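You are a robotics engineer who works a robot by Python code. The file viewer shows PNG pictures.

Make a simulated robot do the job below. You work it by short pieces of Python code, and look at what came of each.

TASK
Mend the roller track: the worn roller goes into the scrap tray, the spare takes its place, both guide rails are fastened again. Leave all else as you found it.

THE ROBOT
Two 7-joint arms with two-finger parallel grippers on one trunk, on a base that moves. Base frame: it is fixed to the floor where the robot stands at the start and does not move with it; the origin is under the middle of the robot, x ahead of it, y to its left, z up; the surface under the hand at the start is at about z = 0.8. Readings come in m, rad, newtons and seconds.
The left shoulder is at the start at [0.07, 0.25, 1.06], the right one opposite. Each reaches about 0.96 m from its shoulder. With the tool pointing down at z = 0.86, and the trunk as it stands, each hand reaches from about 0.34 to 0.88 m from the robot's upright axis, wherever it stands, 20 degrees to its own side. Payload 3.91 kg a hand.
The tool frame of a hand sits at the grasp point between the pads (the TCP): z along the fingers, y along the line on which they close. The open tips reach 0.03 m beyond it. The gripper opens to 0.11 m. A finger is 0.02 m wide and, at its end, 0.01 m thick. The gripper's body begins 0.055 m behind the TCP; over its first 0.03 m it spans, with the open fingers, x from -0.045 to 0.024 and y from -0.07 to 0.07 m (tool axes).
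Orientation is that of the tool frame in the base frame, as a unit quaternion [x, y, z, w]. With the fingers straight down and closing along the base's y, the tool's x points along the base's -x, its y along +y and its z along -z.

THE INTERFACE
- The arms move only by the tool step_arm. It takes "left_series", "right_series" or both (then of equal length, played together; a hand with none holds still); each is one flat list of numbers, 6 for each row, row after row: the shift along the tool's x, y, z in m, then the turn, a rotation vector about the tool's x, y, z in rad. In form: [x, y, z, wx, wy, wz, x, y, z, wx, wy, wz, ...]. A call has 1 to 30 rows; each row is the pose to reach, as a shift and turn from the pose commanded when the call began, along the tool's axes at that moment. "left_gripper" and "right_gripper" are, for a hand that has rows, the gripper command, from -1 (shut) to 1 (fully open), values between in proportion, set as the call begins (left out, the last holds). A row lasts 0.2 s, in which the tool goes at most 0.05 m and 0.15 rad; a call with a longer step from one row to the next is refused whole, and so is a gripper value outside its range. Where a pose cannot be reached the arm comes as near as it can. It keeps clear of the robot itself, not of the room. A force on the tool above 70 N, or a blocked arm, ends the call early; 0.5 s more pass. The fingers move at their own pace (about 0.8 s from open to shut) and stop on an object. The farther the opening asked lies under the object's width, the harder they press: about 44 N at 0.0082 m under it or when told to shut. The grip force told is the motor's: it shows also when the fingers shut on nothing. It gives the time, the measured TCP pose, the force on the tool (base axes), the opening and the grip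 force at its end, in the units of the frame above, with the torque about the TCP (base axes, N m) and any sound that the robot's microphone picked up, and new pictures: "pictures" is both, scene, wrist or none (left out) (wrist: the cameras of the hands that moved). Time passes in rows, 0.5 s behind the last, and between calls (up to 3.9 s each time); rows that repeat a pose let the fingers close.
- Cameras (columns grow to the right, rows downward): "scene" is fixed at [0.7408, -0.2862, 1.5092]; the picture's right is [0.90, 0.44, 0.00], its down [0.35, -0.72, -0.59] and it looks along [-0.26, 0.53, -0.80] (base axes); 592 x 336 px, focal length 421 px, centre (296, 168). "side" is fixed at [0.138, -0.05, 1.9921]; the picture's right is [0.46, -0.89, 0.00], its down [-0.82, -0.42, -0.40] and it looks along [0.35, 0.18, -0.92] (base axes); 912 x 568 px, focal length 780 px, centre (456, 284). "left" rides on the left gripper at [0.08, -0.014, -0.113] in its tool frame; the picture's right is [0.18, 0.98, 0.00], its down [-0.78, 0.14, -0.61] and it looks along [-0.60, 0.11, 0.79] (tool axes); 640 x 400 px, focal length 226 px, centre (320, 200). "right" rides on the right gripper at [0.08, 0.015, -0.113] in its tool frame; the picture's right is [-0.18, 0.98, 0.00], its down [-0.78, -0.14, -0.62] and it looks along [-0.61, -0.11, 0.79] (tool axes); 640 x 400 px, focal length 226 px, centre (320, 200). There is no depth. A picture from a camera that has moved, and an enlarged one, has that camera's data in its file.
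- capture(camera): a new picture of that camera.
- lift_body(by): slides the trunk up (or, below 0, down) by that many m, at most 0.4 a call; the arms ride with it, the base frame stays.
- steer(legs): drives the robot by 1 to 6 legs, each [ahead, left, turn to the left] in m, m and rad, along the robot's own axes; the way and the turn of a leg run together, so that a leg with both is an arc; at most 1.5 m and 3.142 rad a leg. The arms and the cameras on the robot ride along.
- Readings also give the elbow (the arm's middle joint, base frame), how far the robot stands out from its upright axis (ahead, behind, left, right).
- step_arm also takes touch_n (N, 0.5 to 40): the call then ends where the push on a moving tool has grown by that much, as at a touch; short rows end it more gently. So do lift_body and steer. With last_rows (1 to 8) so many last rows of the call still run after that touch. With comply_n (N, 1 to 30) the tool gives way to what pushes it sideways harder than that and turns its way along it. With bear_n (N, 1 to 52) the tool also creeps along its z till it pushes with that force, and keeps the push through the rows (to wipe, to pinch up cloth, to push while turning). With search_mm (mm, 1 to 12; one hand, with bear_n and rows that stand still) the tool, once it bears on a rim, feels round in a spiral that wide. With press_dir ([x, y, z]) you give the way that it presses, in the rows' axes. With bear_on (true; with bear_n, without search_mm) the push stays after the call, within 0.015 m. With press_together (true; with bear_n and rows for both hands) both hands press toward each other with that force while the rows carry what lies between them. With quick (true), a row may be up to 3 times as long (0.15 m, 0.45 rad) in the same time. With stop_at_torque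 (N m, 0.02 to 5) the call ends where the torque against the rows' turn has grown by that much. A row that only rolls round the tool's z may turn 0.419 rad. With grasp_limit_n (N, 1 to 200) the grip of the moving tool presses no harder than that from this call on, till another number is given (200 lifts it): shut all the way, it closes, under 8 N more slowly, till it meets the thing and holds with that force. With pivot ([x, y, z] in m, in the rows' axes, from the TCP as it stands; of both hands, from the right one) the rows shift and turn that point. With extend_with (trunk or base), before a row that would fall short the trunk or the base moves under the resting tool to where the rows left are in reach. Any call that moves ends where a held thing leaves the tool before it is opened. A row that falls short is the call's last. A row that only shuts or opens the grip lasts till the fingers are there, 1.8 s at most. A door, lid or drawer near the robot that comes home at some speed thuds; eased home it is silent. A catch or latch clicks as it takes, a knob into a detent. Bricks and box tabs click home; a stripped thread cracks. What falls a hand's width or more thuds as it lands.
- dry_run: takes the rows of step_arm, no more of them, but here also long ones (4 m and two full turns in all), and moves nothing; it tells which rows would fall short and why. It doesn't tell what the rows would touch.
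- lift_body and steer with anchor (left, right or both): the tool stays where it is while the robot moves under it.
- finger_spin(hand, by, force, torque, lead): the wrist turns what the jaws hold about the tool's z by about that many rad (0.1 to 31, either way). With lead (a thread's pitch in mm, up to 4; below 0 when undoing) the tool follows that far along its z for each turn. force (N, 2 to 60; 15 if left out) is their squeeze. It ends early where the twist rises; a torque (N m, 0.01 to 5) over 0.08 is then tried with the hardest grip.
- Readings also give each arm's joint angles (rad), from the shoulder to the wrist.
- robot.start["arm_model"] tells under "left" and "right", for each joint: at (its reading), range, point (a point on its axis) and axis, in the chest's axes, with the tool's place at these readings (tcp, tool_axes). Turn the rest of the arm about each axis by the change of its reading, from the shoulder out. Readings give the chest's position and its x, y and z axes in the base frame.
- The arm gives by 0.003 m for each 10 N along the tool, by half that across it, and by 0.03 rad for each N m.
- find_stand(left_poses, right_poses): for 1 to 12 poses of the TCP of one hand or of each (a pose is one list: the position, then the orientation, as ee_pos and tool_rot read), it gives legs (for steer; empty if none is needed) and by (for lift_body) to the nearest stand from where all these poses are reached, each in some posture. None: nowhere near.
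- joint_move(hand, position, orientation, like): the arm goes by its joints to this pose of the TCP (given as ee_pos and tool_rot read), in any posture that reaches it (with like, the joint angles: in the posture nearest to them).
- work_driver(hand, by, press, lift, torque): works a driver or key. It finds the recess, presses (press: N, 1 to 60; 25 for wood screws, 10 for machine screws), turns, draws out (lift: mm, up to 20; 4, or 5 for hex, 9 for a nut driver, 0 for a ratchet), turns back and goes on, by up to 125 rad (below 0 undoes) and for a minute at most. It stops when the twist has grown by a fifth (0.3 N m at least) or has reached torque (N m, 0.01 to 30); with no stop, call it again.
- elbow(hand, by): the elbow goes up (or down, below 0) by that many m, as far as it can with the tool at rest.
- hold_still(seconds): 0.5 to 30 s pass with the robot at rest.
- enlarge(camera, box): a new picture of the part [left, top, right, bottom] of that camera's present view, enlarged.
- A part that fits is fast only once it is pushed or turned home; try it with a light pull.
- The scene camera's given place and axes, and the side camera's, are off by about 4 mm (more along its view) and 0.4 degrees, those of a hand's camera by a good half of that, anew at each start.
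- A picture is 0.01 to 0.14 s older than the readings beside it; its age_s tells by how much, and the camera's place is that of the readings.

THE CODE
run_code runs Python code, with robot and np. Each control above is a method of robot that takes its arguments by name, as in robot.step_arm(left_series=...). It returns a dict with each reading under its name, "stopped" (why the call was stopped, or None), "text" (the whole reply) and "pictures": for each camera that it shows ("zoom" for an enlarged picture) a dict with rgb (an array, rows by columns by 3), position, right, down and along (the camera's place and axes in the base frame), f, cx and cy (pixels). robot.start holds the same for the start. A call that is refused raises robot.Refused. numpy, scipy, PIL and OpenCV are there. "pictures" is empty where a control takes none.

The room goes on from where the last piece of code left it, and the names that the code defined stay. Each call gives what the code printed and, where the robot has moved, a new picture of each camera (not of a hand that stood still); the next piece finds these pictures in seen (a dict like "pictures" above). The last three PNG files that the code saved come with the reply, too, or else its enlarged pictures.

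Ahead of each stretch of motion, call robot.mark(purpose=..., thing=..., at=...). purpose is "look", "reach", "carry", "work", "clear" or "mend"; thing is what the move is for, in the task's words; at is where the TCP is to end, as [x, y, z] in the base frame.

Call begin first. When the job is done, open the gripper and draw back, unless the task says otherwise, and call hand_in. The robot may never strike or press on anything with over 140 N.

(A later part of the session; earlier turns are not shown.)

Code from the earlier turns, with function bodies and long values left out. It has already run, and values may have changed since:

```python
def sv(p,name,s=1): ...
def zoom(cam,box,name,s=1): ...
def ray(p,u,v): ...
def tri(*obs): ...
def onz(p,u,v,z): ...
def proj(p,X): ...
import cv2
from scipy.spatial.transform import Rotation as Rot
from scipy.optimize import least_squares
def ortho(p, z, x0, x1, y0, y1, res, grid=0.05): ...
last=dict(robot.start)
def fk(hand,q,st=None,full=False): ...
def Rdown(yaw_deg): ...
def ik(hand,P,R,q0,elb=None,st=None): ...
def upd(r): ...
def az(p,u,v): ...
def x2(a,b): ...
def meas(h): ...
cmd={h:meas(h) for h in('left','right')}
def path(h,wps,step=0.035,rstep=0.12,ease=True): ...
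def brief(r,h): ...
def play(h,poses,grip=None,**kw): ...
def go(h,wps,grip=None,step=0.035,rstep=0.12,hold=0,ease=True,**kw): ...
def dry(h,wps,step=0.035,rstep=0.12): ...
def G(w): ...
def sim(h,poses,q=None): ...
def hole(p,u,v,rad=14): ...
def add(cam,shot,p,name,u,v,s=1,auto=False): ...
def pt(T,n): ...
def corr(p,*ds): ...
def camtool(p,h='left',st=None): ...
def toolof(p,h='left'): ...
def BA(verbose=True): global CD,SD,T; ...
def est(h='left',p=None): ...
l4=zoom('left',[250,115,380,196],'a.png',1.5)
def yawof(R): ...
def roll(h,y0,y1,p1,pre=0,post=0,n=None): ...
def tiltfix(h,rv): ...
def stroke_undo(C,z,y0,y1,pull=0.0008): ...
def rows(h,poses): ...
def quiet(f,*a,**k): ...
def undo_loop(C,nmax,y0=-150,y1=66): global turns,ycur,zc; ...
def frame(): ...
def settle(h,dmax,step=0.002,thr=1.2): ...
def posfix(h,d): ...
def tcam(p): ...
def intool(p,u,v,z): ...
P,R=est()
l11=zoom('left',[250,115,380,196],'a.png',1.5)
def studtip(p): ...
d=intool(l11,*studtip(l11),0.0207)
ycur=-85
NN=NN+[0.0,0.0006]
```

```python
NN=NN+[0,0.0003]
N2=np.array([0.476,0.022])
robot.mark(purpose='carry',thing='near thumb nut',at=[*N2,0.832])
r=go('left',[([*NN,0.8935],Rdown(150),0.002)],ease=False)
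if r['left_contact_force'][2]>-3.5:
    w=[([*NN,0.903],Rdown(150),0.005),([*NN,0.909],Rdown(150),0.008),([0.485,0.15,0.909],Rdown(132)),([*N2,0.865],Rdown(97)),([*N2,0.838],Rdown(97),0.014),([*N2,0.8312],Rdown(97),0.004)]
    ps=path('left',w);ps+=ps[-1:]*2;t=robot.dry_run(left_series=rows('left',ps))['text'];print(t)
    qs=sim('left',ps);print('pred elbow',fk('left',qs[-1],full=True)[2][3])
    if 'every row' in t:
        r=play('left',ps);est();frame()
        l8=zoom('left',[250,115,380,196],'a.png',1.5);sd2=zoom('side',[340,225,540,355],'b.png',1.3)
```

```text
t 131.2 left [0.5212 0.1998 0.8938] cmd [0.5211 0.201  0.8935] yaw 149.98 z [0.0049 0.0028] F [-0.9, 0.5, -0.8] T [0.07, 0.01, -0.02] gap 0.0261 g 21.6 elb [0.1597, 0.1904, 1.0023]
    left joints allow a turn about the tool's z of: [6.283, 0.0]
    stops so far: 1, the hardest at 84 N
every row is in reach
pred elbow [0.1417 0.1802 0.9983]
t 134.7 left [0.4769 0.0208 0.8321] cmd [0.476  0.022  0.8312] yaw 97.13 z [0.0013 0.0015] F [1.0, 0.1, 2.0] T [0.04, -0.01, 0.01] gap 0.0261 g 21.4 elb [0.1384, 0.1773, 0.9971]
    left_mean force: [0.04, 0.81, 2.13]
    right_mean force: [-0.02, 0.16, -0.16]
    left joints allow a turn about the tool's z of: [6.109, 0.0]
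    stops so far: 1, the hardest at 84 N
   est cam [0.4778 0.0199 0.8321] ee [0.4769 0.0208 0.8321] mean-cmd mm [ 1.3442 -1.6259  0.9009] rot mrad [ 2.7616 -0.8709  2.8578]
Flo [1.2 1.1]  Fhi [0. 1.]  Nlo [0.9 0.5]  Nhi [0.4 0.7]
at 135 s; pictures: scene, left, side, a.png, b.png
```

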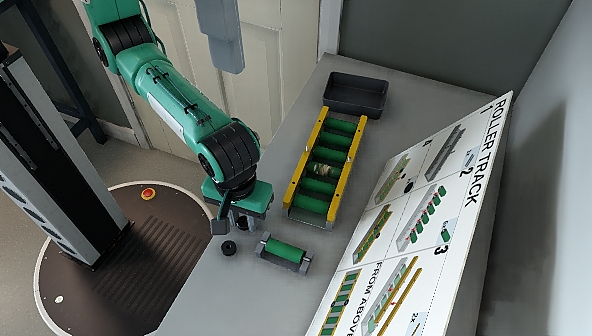

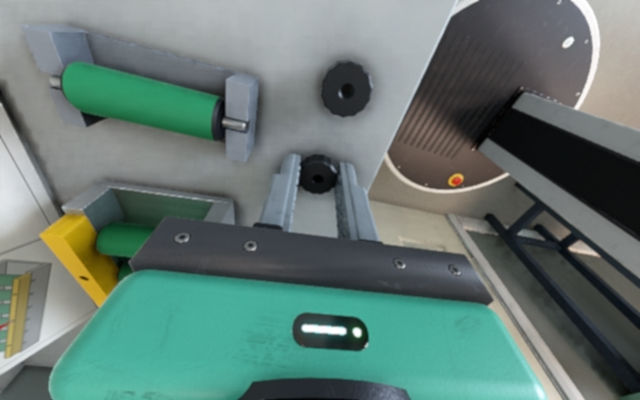

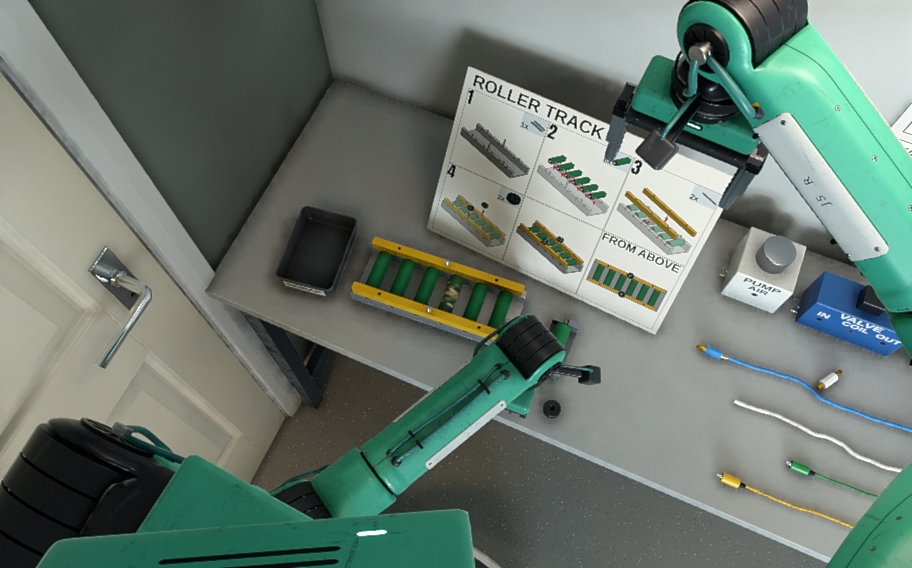

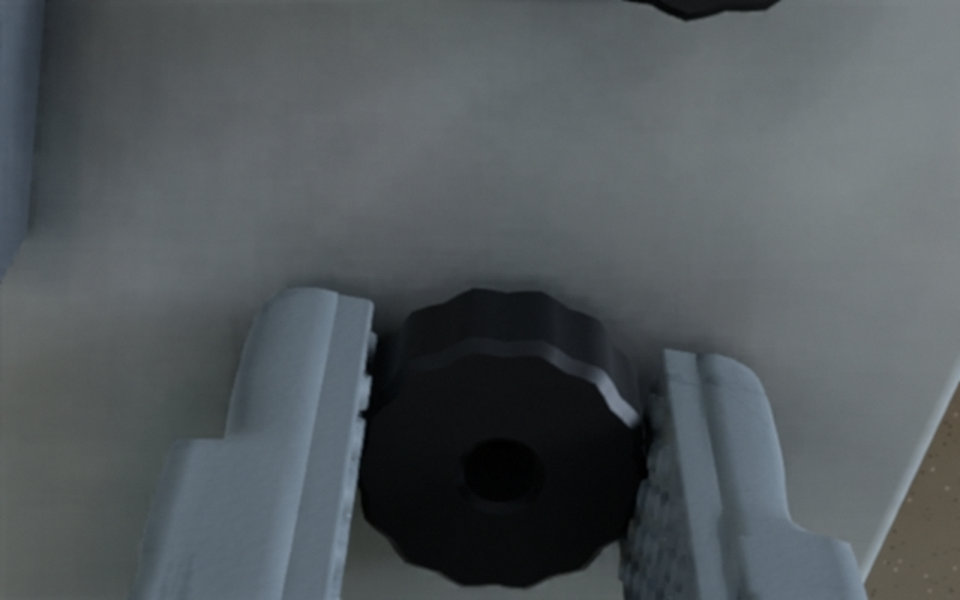

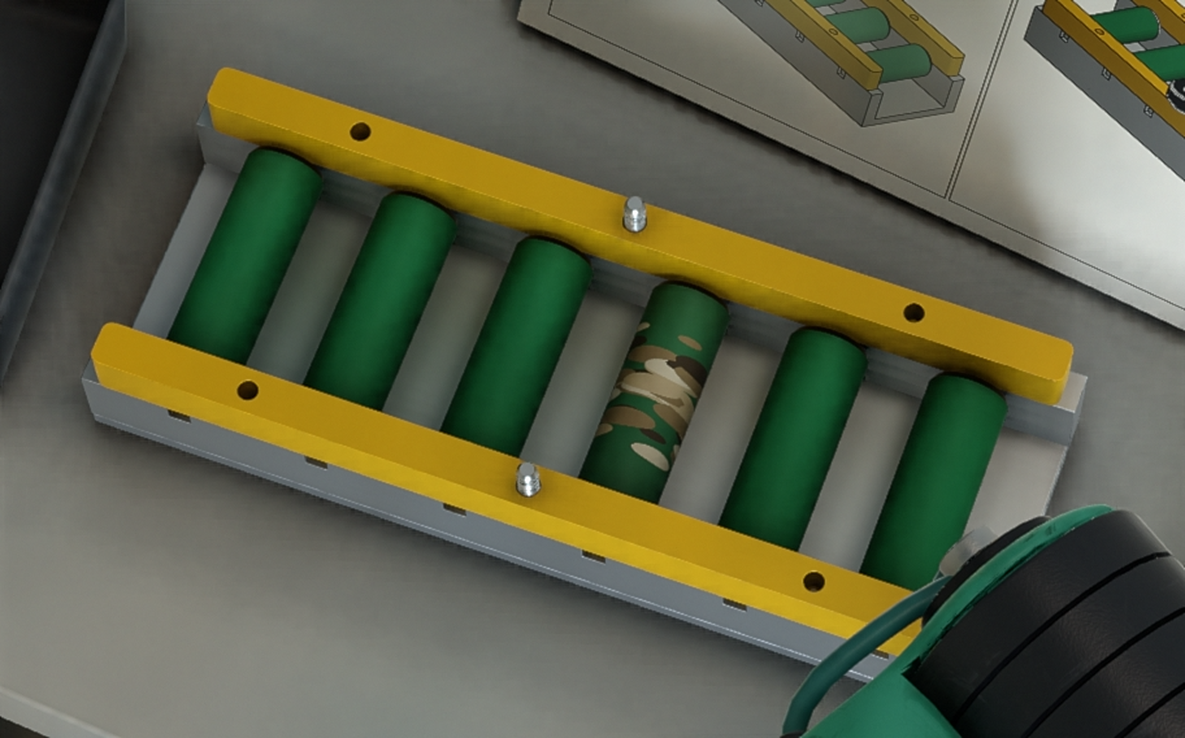

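```python
sp1=zoom('left',[15,15,271,175],'c.png',2)
def fitframe(p,cam,names=('Flo','Fhi','Nlo','Nhi'),rad=12):
    c=corr(p,CD[cam]);A=[];B=[]
    for n in names:
        X=pt(T,n)+[0.0006,0.0008,0];u,v=proj(c,X);B.append(ray(c,*hole(p,u,v,rad)));A.append(n)
    B=np.array([o+d*(T[5]-o[2])/d[2] for o,d in B])
    s=least_squares(lambda x:np.concatenate([(pt(np.r_[x,T[3:]],n)-b)[:2] for n,b in zip(A,B)])*1000,T[:3])
    print(cam,s.x[:2],np.degrees(s.x[2]),s.fun.round(2));return s.x
fitframe(sd2,'side');fitframe(frame(),'scene',rad=9)
posfix('left',[1.0,-1.2,0]);tiltfix('left',[1.5,-1.5,0])
N2=cmd['left'][0][:2].copy()
YAW=7.22;CT=np.array([0.5649,0.2055])
def TP(a,b): 
    t=np.radians(YAW);return CT+a*np.array([np.cos(t),np.sin(t)])+b*np.array([-np.sin(t),np.cos(t)])
NN=TP(-0.043,0);FN=TP(0.043,0);print(NN,FN)
def seq(h,pre,wps,hold=0,**k):
    keep=cmd[h]
    if pre: cmd[h]=pre[-1]
    ps=pre+path(h,wps,**k);cmd[h]=keep;return ps+ps[-1:]*hold
def safe(ps,h='left',ymax=0.44):
    t=robot.dry_run(**{h+'_series':rows(h,ps)})['text']
    e=np.array([fk(h,q,full=True)[2][3] for q in sim(h,ps)]);print(len(ps),t,'pred elbow',e[-1],'max y',e[:,1].max().round(3))
    return 'every row' in t and e[:,1].max()<ymax
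RR=Rdown(YAW+90)
ps=seq('left',[(np.array([*N2,0.832]),Rdown(97))]*3,[([*N2,0.86],RR,0.02),([0.482,0.05,0.895],RR),([*(NN-[0.003,0.02]),0.906],RR),([*NN,0.899],RR,0.015),([*NN,0.888],RR,0.012)])
if safe(ps):
    robot.mark(purpose='reach',thing='near guide rail',at=[*NN,0.871])
    r=play('left',ps,grip=G(0.034));P,R=est()
    l12=zoom('left',[250,115,380,196],'a.png',1.5);l13=zoom('left',[100,0,484,240],'b.png',2)
```

```text
side [0.5648 0.2056] 7.281089898907197 [ 0.01 -0.09 -0.01  0.    0.04  0.   -0.04  0.08]
Flo [1.2 1.1]  Fhi [0. 1.]  Nlo [1.  0.5]  Nhi [0.5 0.9]  
scene [0.5648 0.2054] 7.220648112137715 [-0.12 -0.14 -0.07  0.    0.19  0.12  0.    0.03]
[0.5222 0.2001] [0.6076 0.2109]
13 every row is in reach pred elbow [0.1669 0.2688 0.9988] max y 0.269
t 137.9 left [0.5212 0.2013 0.8858] cmd [0.5222 0.2001 0.888 ] yaw 97.29 z [ 0.0004 -0.0056] F [0.3, -0.1, -0.4] T [-0.02, 0.01, 0.04] gap 0.0338 g 0.1 elb [0.1607, 0.2736, 0.995]
    left joints allow a turn about the tool's z of: [5.76, -1.047]
    stops so far: 1, the hardest at 84 N
   est cam [0.5243 0.2    0.8867] ee [0.5212 0.2013 0.8858] mean-cmd mm [ 0.5057  0.544  -1.755 ] rot mrad [-4.3933 -1.6018 -0.4123]
at 138 s; pictures: scene, left, side, c.png, a.png, b.png
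```

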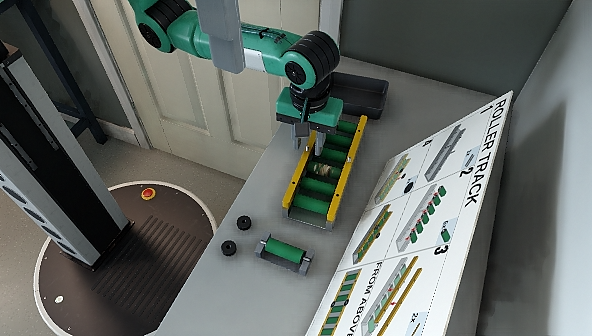

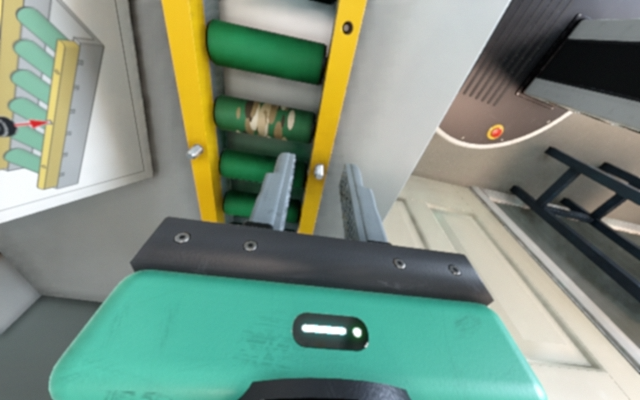

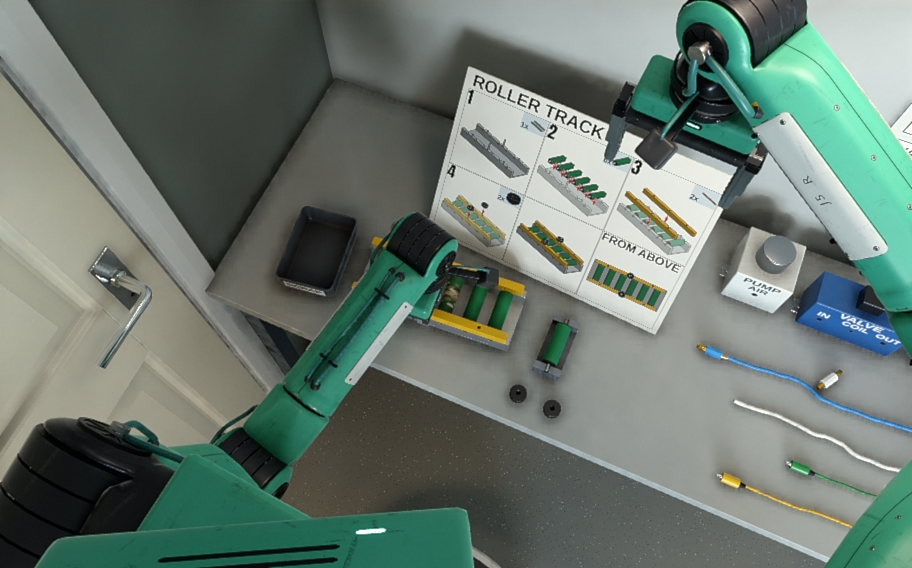

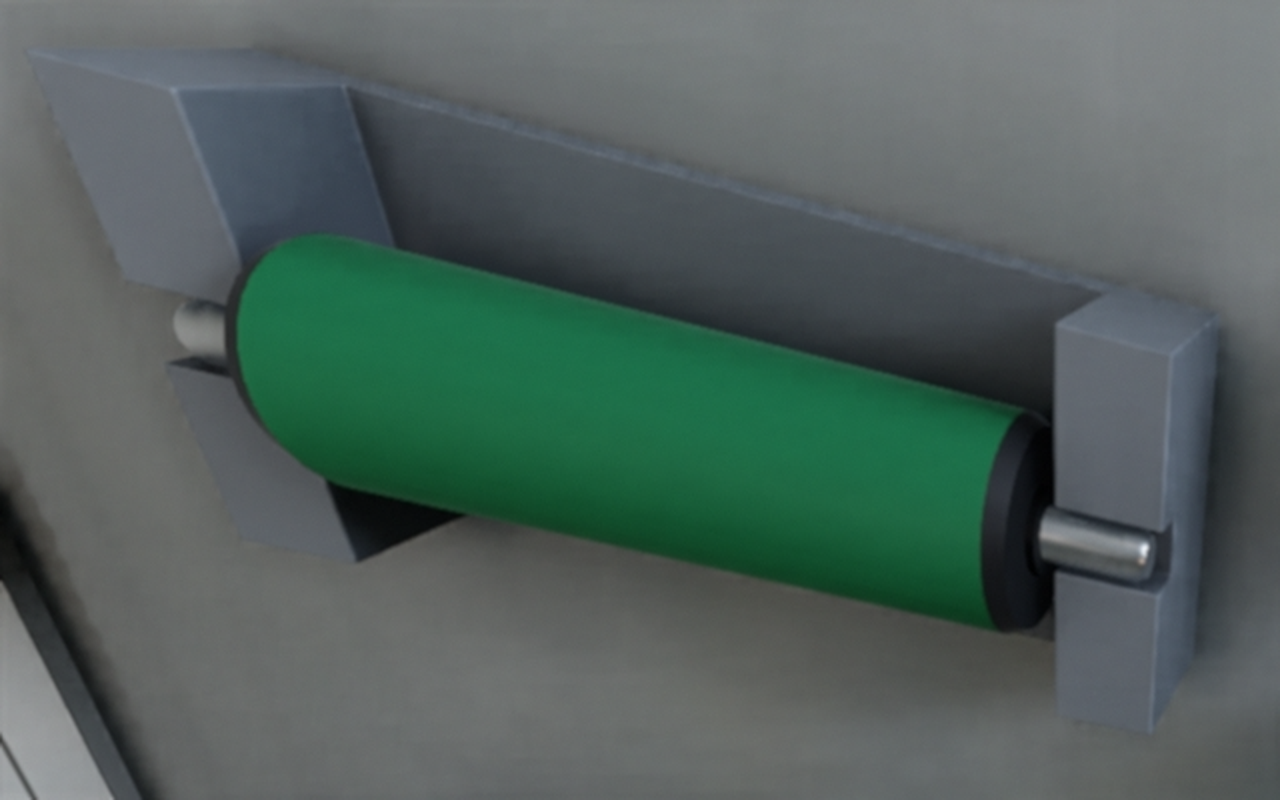

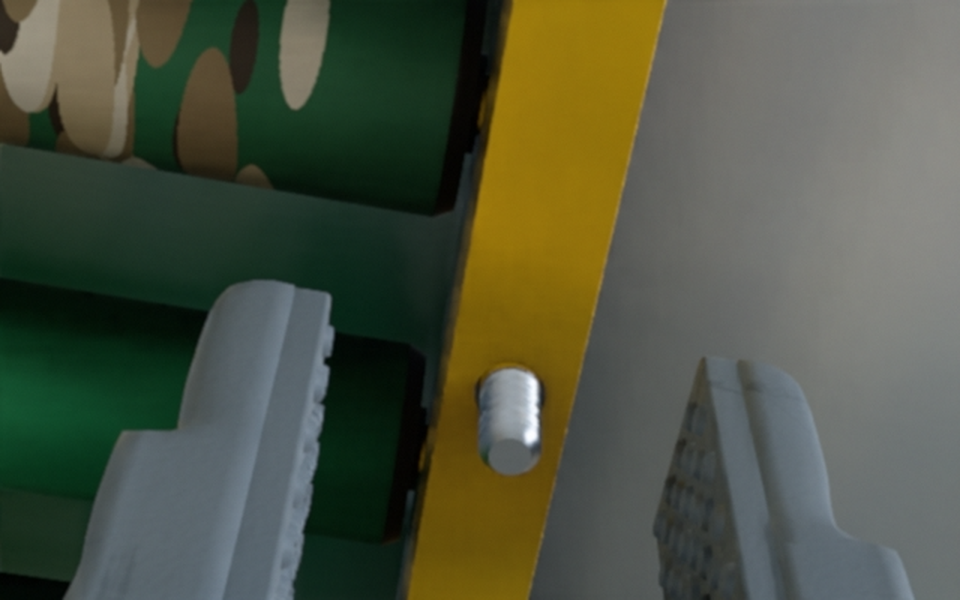

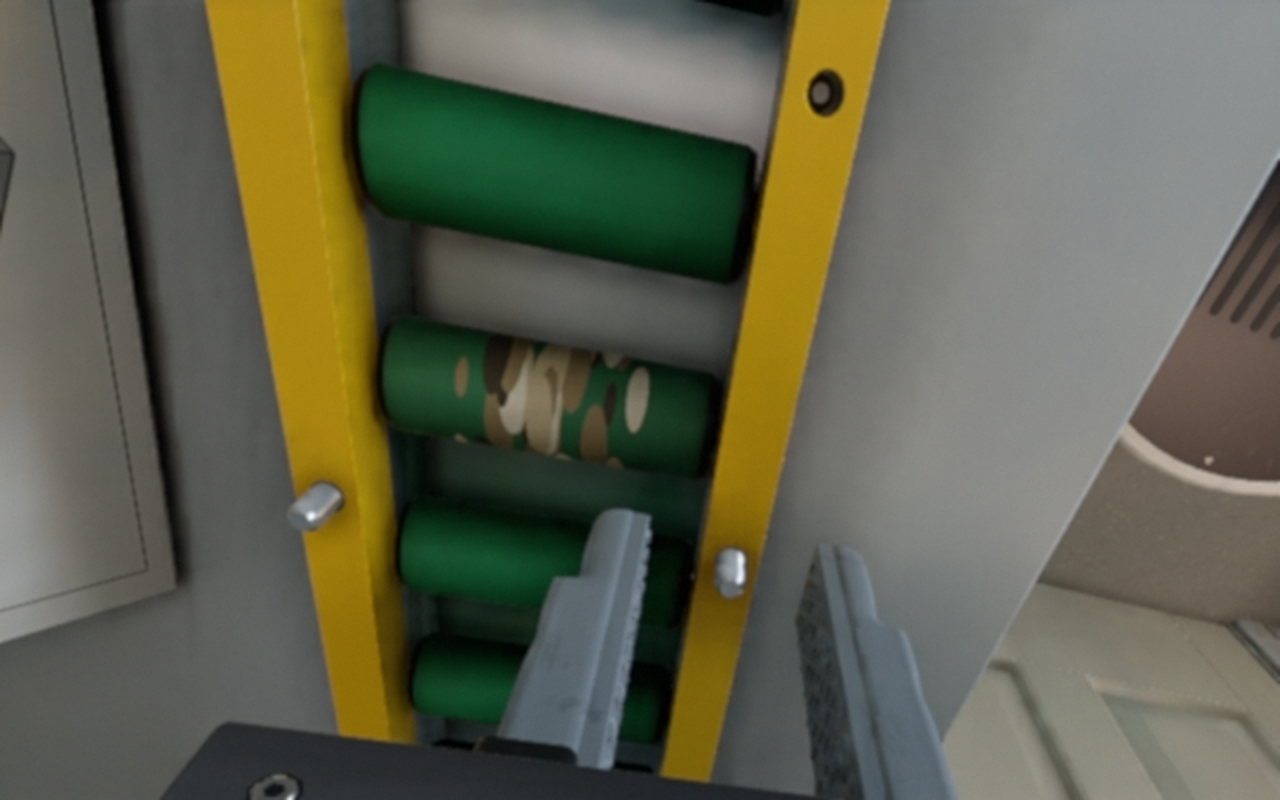

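```python
def W(a,b,z): return np.r_[TP(a,b),z]
ZS=0.8642;ZR=0.8522
def locate(obs,sp=0.0008,sr=0.0015):
    P0,R0=quiet(est)
    def f(x):
        P=P0+x[:3];R=Rot.from_rotvec(x[3:]).as_matrix()@R0
        e=[(proj(tcam(p),R.T@(X-P))-[u,v])/0.8 for p,u,v,X in obs]
        return np.concatenate(e+[x[:3]/sp,x[3:]/sr])
    s=least_squares(f,np.zeros(6),x_scale=0.001);P=P0+s.x[:3];R=Rot.from_rotvec(s.x[3:]).as_matrix()@R0
    print('located',P,'yaw %.2f'%yawof(R),'minus cmd mm',((P-cmd['left'][0])*1000).round(2),'mrad',(Rot.from_matrix(R@cmd['left'][1].T).as_rotvec()*1000).round(1),'res',s.fun.round(1))
    return P,R
P,R=locate([(l12,511/1.5,456/1.5,W(-.043,0,ZS)),(l13,301/2,516/2,W(.043,0,ZS)),(l13,413,46.5,W(-.043,-.084,ZR))])
```

```text
located [0.5232 0.1997 0.8863] yaw 97.25 minus cmd mm [ 1.   -0.38 -1.75] mrad [-4.5 -2.3  0.5] res [-0.4 -0.8  0.1  2.6  0.8 -0.5  0.6 -1.1  0.  -0.1 -0.4  0.6]
at 138 s; pictures: none, as the robot has not moved
```

```python
posfix('left',[1.0,-0.4,-1.0]);tiltfix('left',[-3,-1.5,0])
r=go('left',[([*NN,0.871],RR)],step=0.008,grip=G(0.026));est()
l14=zoom('left',[250,130,380,211],'a.png',1.5)
if abs(r['left_contact_force'][2])<2:
    r=play('left',[cmd['left']]*2,grip=-1,grasp_limit_n=40);est()
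    l15=zoom('left',[250,130,380,211],'b.png',1.5);l16=zoom('left',[100,0,484,240],'c.png',2);frame()
```

```text
t 139.2 left [0.5204 0.2019 0.8706] cmd [0.5222 0.2001 0.871 ] yaw 97.13 z [-0.0004  0.0056] F [-0.1, 0.0, -0.4] T [-0.03, 0.01, 0.02] gap 0.0262 g 0.0 elb [0.1604, 0.2729, 0.9953]
    left joints allow a turn about the tool's z of: [5.76, -1.047]
    stops so far: 1, the hardest at 84 N
   est cam [0.5227 0.2016 0.872 ] ee [0.5204 0.2019 0.8706] mean-cmd mm [-0.676   1.6667  0.3052] rot mrad [ 5.1076  1.3408 -1.3017]
t 140.5 left [0.5201 0.2019 0.8706] cmd [0.5222 0.2001 0.871 ] yaw 97.13 z [-0.0032  0.0055] F [0.1, 0.2, 0.1] T [-0.01, 0.0, 0.01] gap 0.0122 g 43.9 elb [0.1604, 0.2729, 0.9953]
    left_mean force: [-0.22, 0.09, 0.26]
    right_mean force: [-0.08, 0.1, -0.1]
    left joints allow a turn about the tool's z of: [5.76, -1.047]
    stops so far: 1, the hardest at 84 N
   est cam [0.5224 0.2017 0.8719] ee [0.5201 0.2019 0.8706] mean-cmd mm [-0.9759  1.7038  0.2571] rot mrad [ 4.9411  3.0766 -1.1298]
Flo [1.2 1.1]  Fhi [0. 1.]  Nlo [0.5 0.6]  Nhi hidden
at 141 s; pictures: scene, left, side, a.png, b.png, c.png
```

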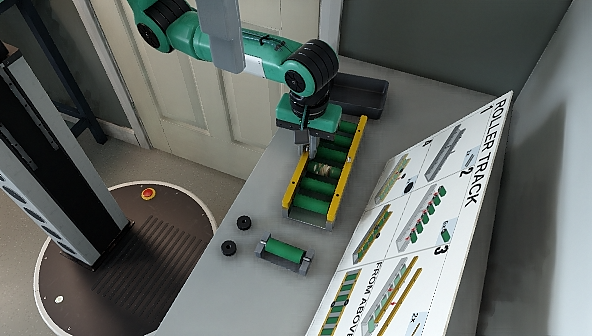

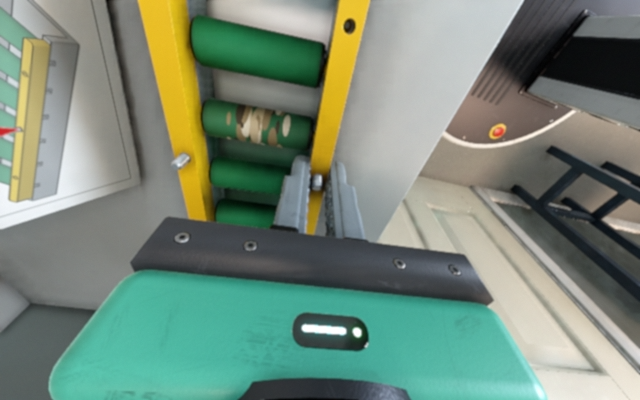

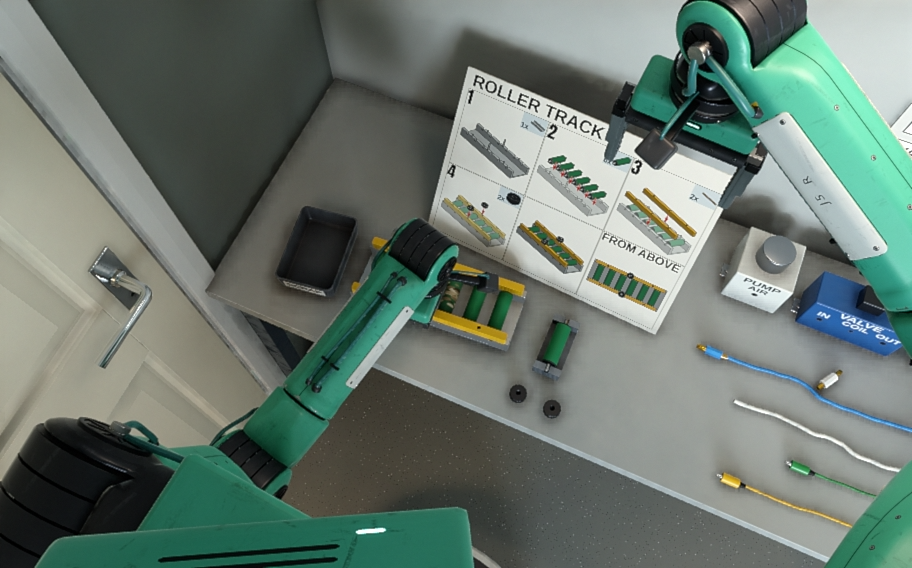

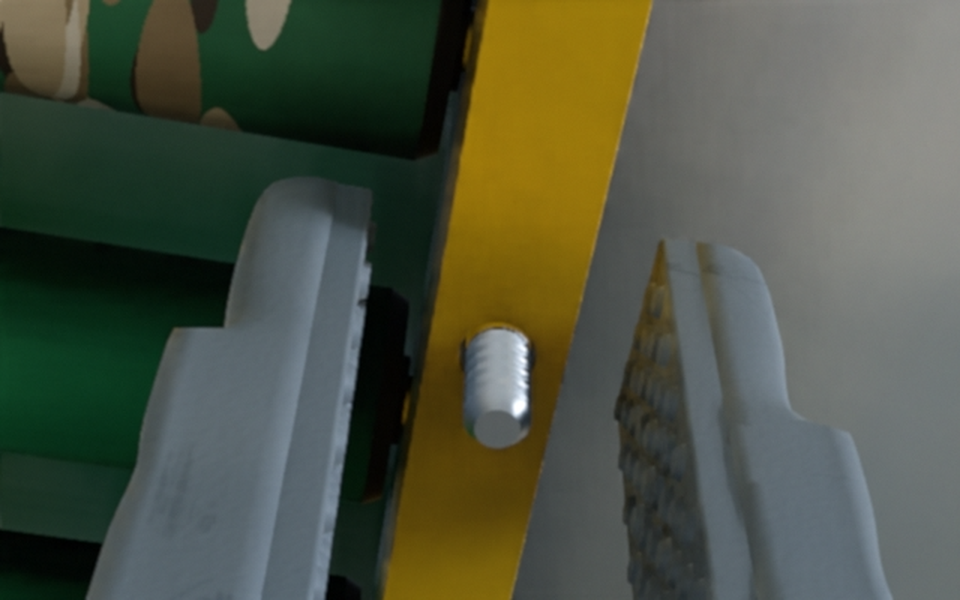

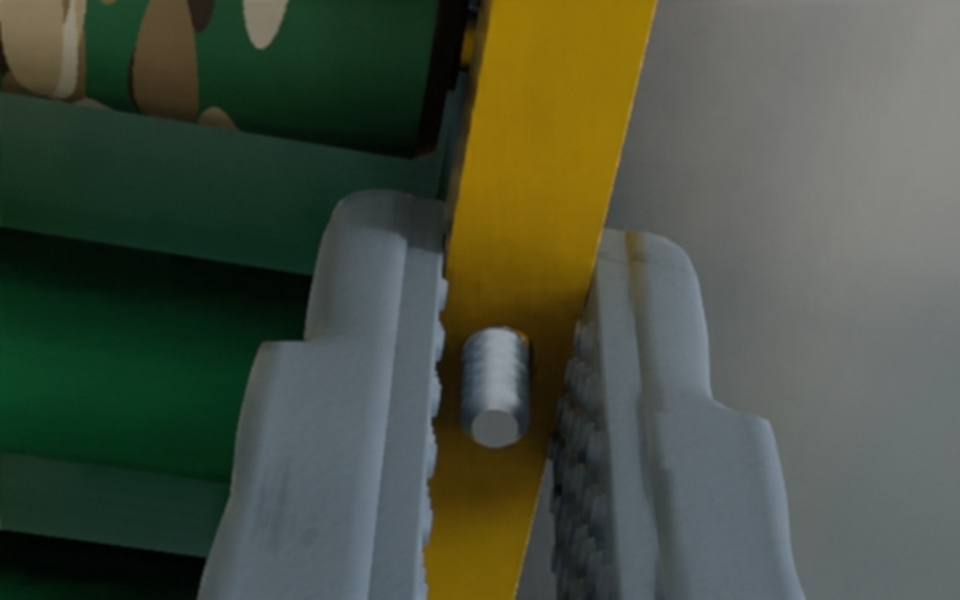

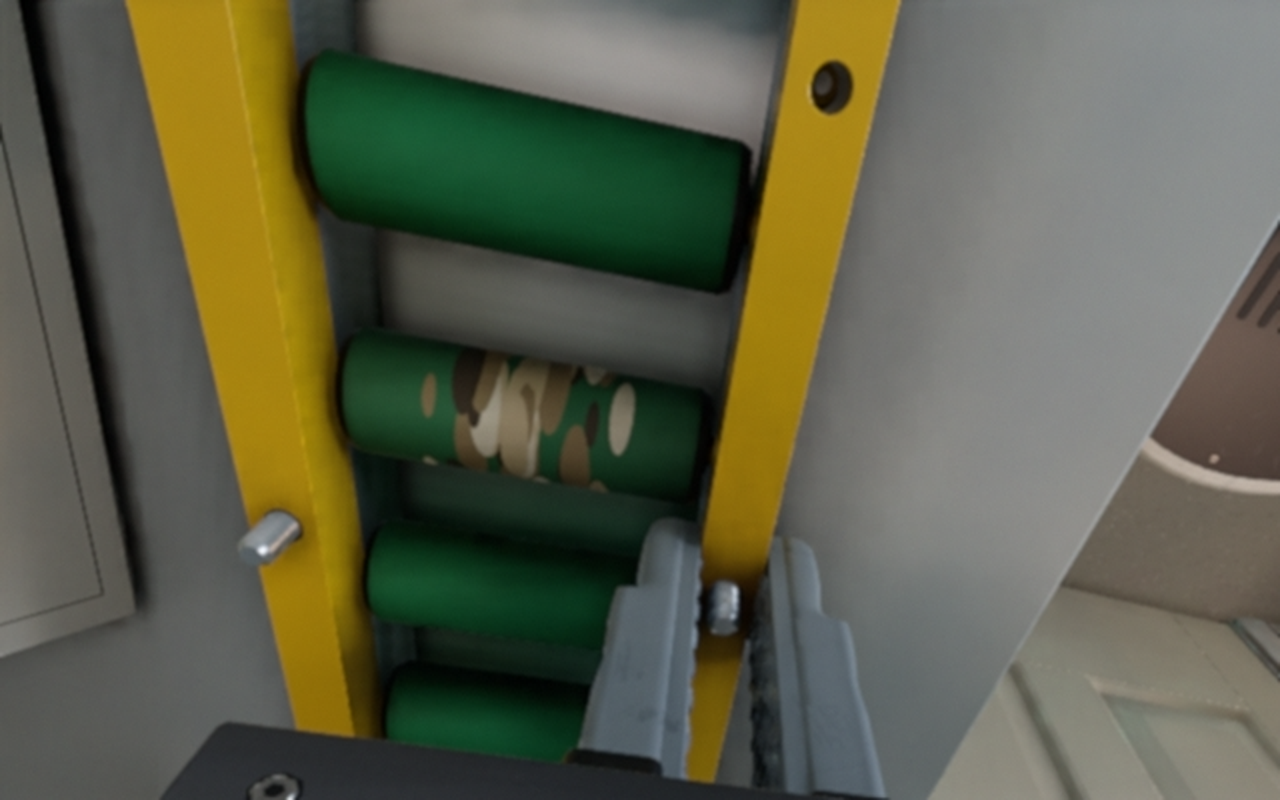

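```python
RN=np.array([0.466,0.200])
robot.mark(purpose='carry',thing='near guide rail',at=[*RN,0.836])
r=go('left',[([*(NN+[0.0002,0]),0.881],RR,0.003),([*(NN+[0.0002,0]),0.907],RR,0.005)],ease=False,touch_n=7);est();frame()
l17=zoom('left',[250,115,380,196],'a.png',1.5);l18=zoom('left',[100,0,484,240],'b.png',2);s8=zoom('scene',[265,95,385,235],'c.png',2)
```

```text
t 142.7 left [0.5213 0.2023 0.9074] cmd [0.5224 0.2001 0.907 ] yaw 97.13 z [-0.0004  0.0056] F [-0.4, -0.3, -1.1] T [0.02, 0.0, 0.0] gap 0.0122 g 44.5 elb [0.1706, 0.2714, 0.998]
    left joints allow a turn about the tool's z of: [5.76, -0.873]
    stops so far: 1, the hardest at 84 N
   est cam [0.5216 0.2023 0.9083] ee [0.5213 0.2023 0.9074] mean-cmd mm [-0.9837  2.2274  0.8535] rot mrad [ 5.0976  1.3043 -1.7943]
Flo [1.2 1.1]  Fhi [0. 1.]  Nlo [3.2 0.7]  Nhi [-0.4  1.9]
at 143 s; pictures: scene, left, side, a.png, b.png, c.png
```

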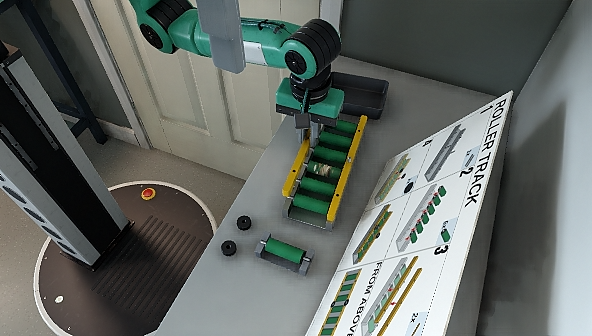

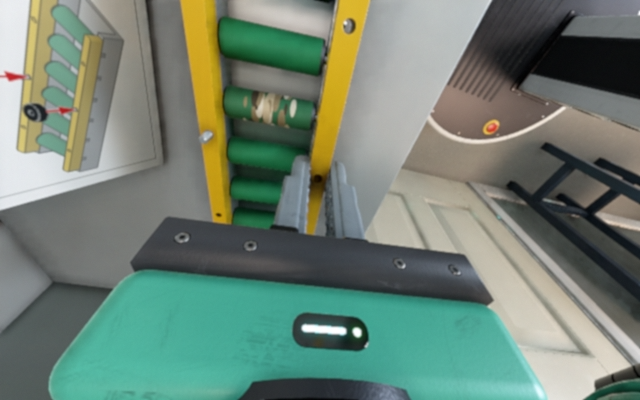

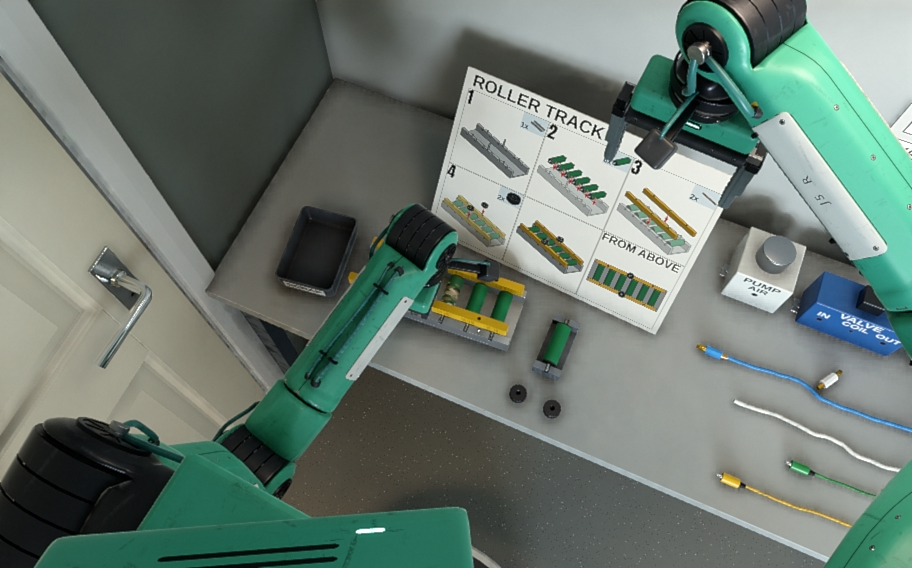

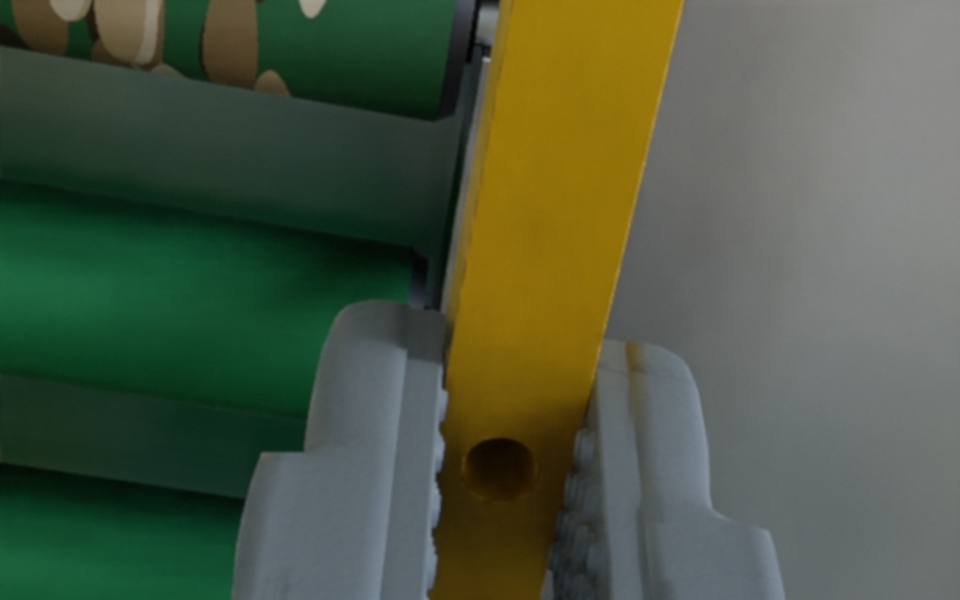

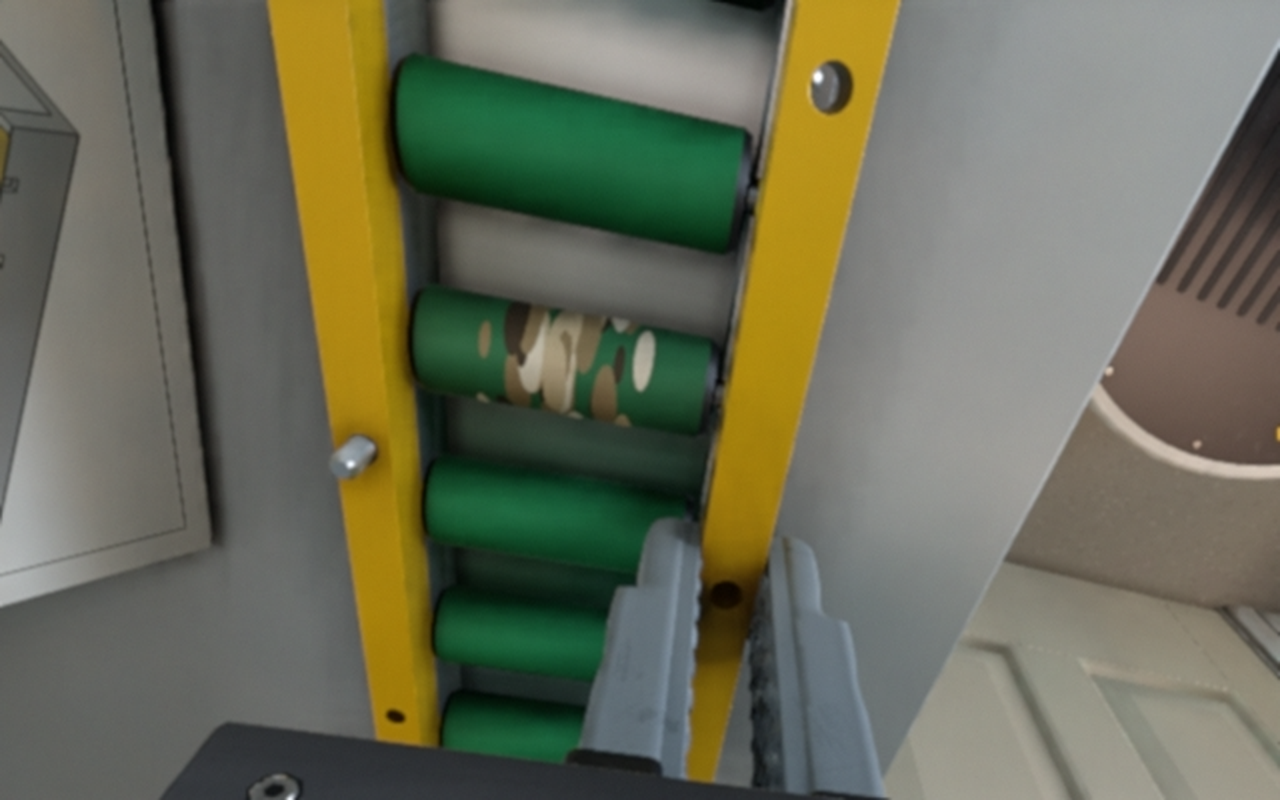

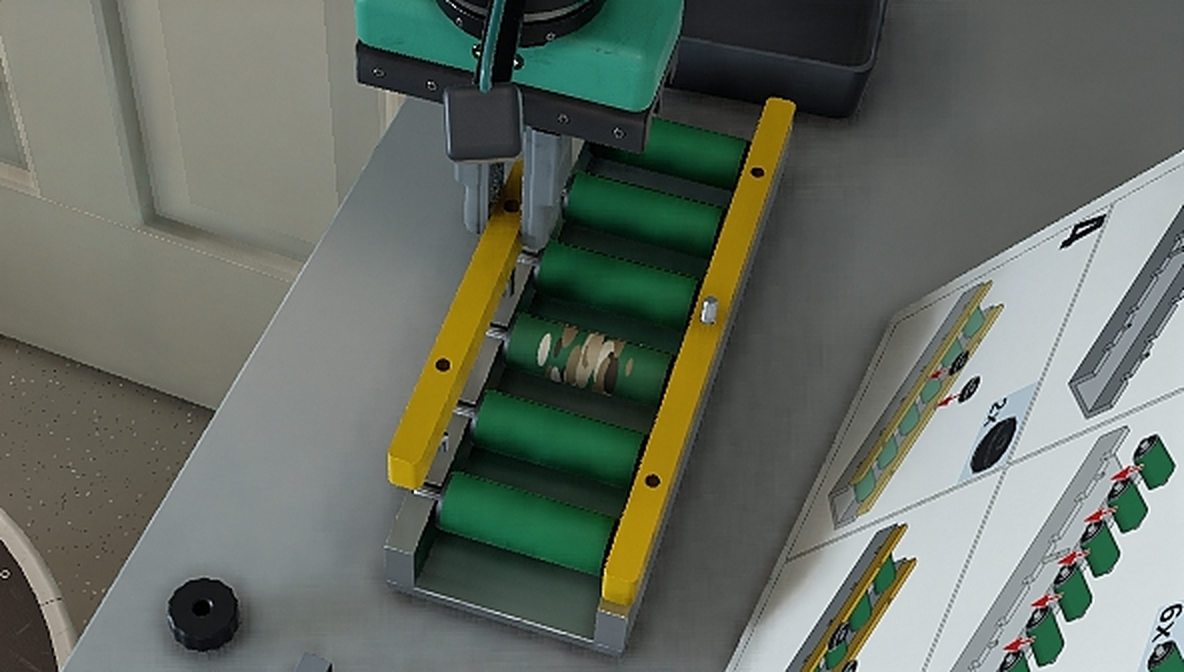

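```python
ps=seq('left',[],[([*(NN-[0.012,0]),0.911],RR,0.015),([RN[0]+0.008,RN[1],0.895],RR,0.025),([*RN,0.865],RR,0.025),([*RN,0.843],RR,0.012),([*RN,0.8352],RR,0.004)],hold=2)
if safe(ps):
    r=play('left',ps);est()
    l19=zoom('left',[100,0,484,240],'a.png',2);s9=zoom('scene',[245,95,385,235],'b.png',2)
```

```text
11 every row is in reach pred elbow [0.1053 0.2756 0.9872] max y 0.276
t 145.2 left [0.4649 0.2016 0.8357] cmd [0.466  0.2    0.8352] yaw 97.13 z [-0.0032  0.0055] F [1.0, -0.3, 1.1] T [0.16, 0.02, -0.05] gap 0.0122 g 43.5 elb [0.1008, 0.2739, 0.9858]
    left_mean force: [-0.27, -0.13, 0.57]
    right_mean force: [0.19, -0.08, 0.35]
    left joints allow a turn about the tool's z of: [5.934, -0.873]
    stops so far: 1, the hardest at 84 N
   est cam [0.4664 0.2009 0.837 ] ee [0.4649 0.2016 0.8357] mean-cmd mm [-0.3643  1.2399  1.1459] rot mrad [ 4.8083  3.0423 -1.3462]
at 145 s; pictures: scene, left, side, a.png, b.png
```

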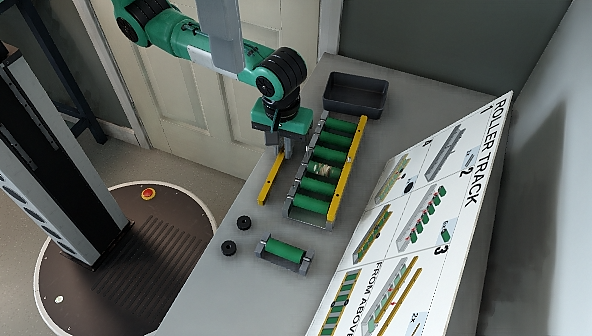

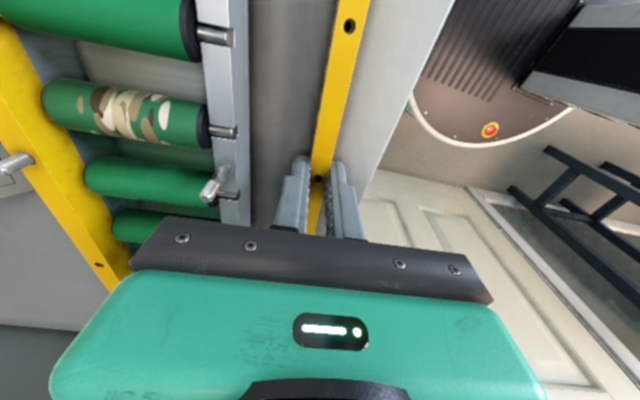

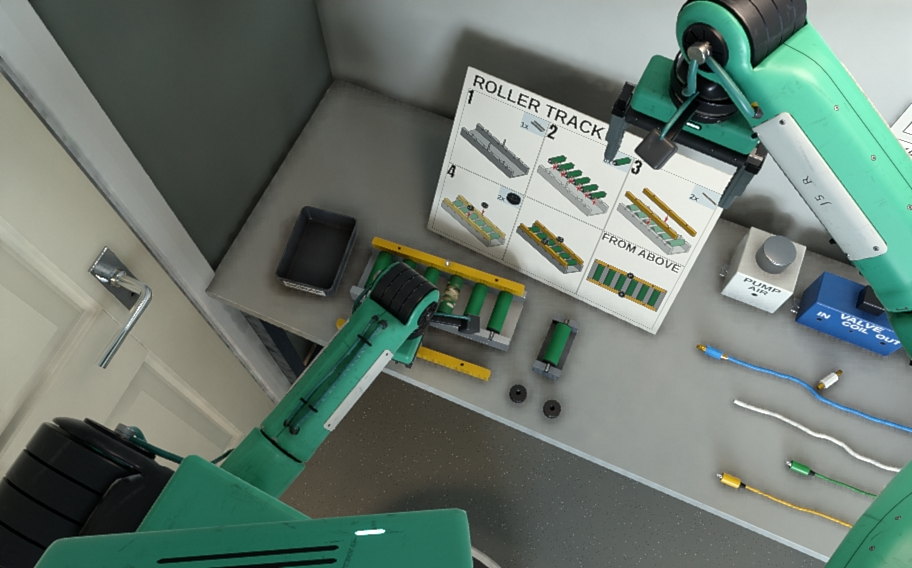

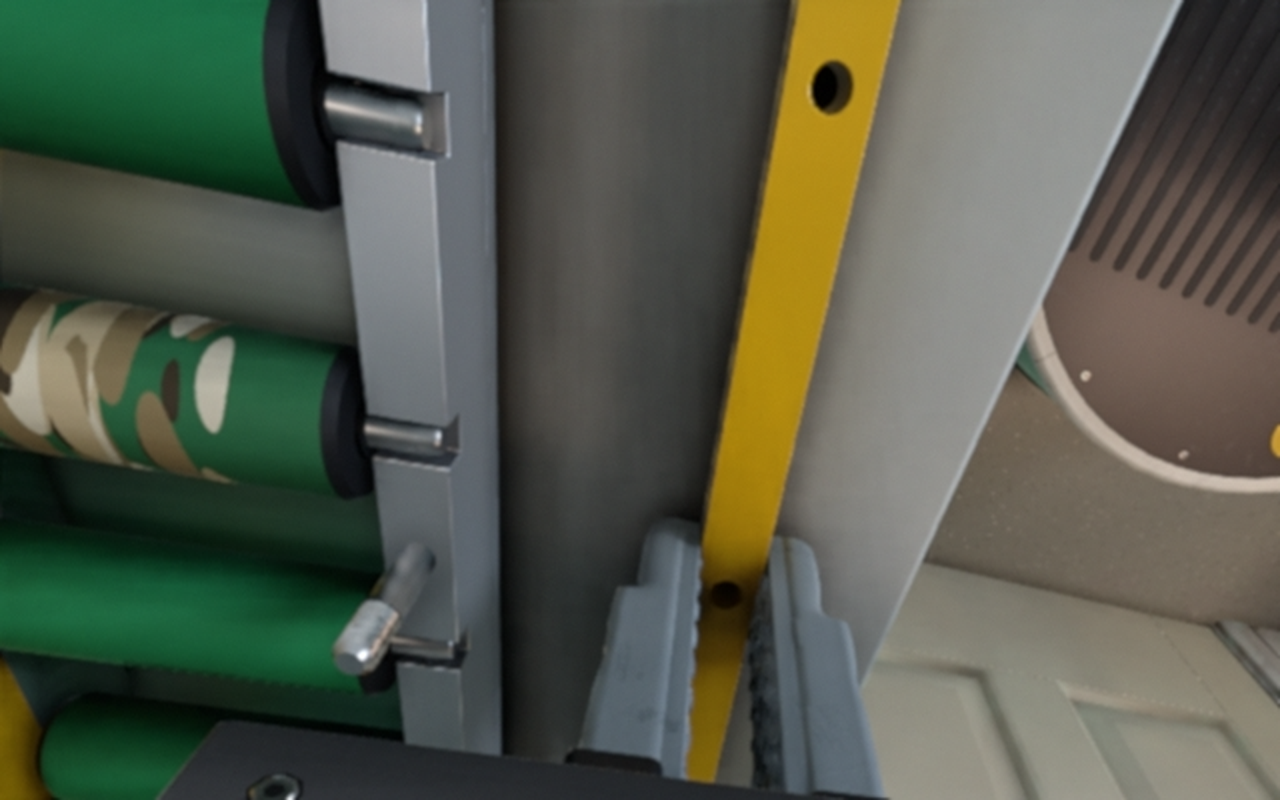

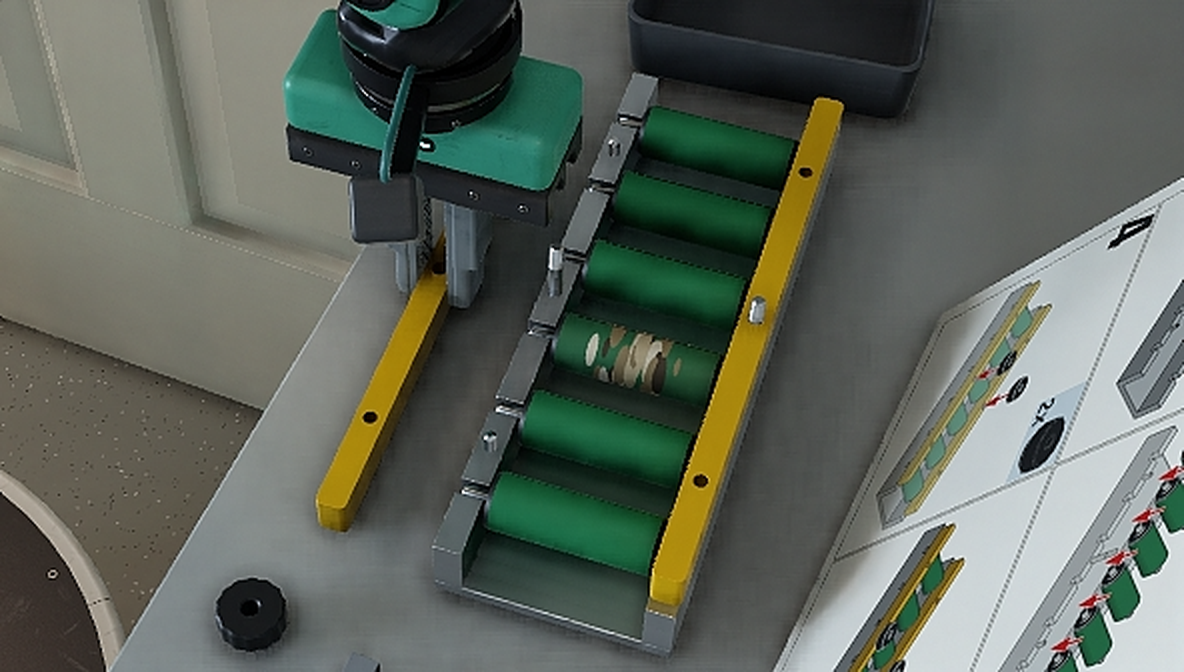

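```python
posfix('left',[-0.3,1.0,0.3]);RN=cmd['left'][0][:2].copy()
ps=seq('left',[(np.array([*RN,0.835]),RR)]*3,[([*RN,0.862],RR,0.02),([0.485,0.203,0.903],RR),([*(FN-[0.02,0]),0.908],RR),([*FN,0.899],RR,0.015),([*FN,0.886],RR,0.012)])
if safe(ps):
    robot.mark(purpose='reach',thing='far guide rail',at=[*FN,0.871])
    r=play('left',ps,grip=G(0.028));P,R=est()
    l12=zoom('left',[250,115,380,196],'a.png',1.5);l13=zoom('left',[200,0,584,240],'b.png',2)
```

```text
13 every row is in reach pred elbow [0.2448 0.2666 1.0255] max y 0.276
t 148.7 left [0.6069 0.212  0.8872] cmd [0.6076 0.2109 0.886 ] yaw 97.13 z [-0.0032  0.0055] F [0.8, 0.7, -1.0] T [-0.03, -0.02, 0.02] gap 0.0282 g 0.1 elb [0.2439, 0.2698, 1.0239]
    left joints allow a turn about the tool's z of: [5.411, -1.222]
    stops so far: 1, the hardest at 84 N
   est cam [0.6086 0.2117 0.8885] ee [0.6069 0.212  0.8872] mean-cmd mm [0.1822 0.9676 1.8385] rot mrad [ 5.1466  3.7091 -1.0945]
at 149 s; pictures: scene, left, side, a.png, b.png
```

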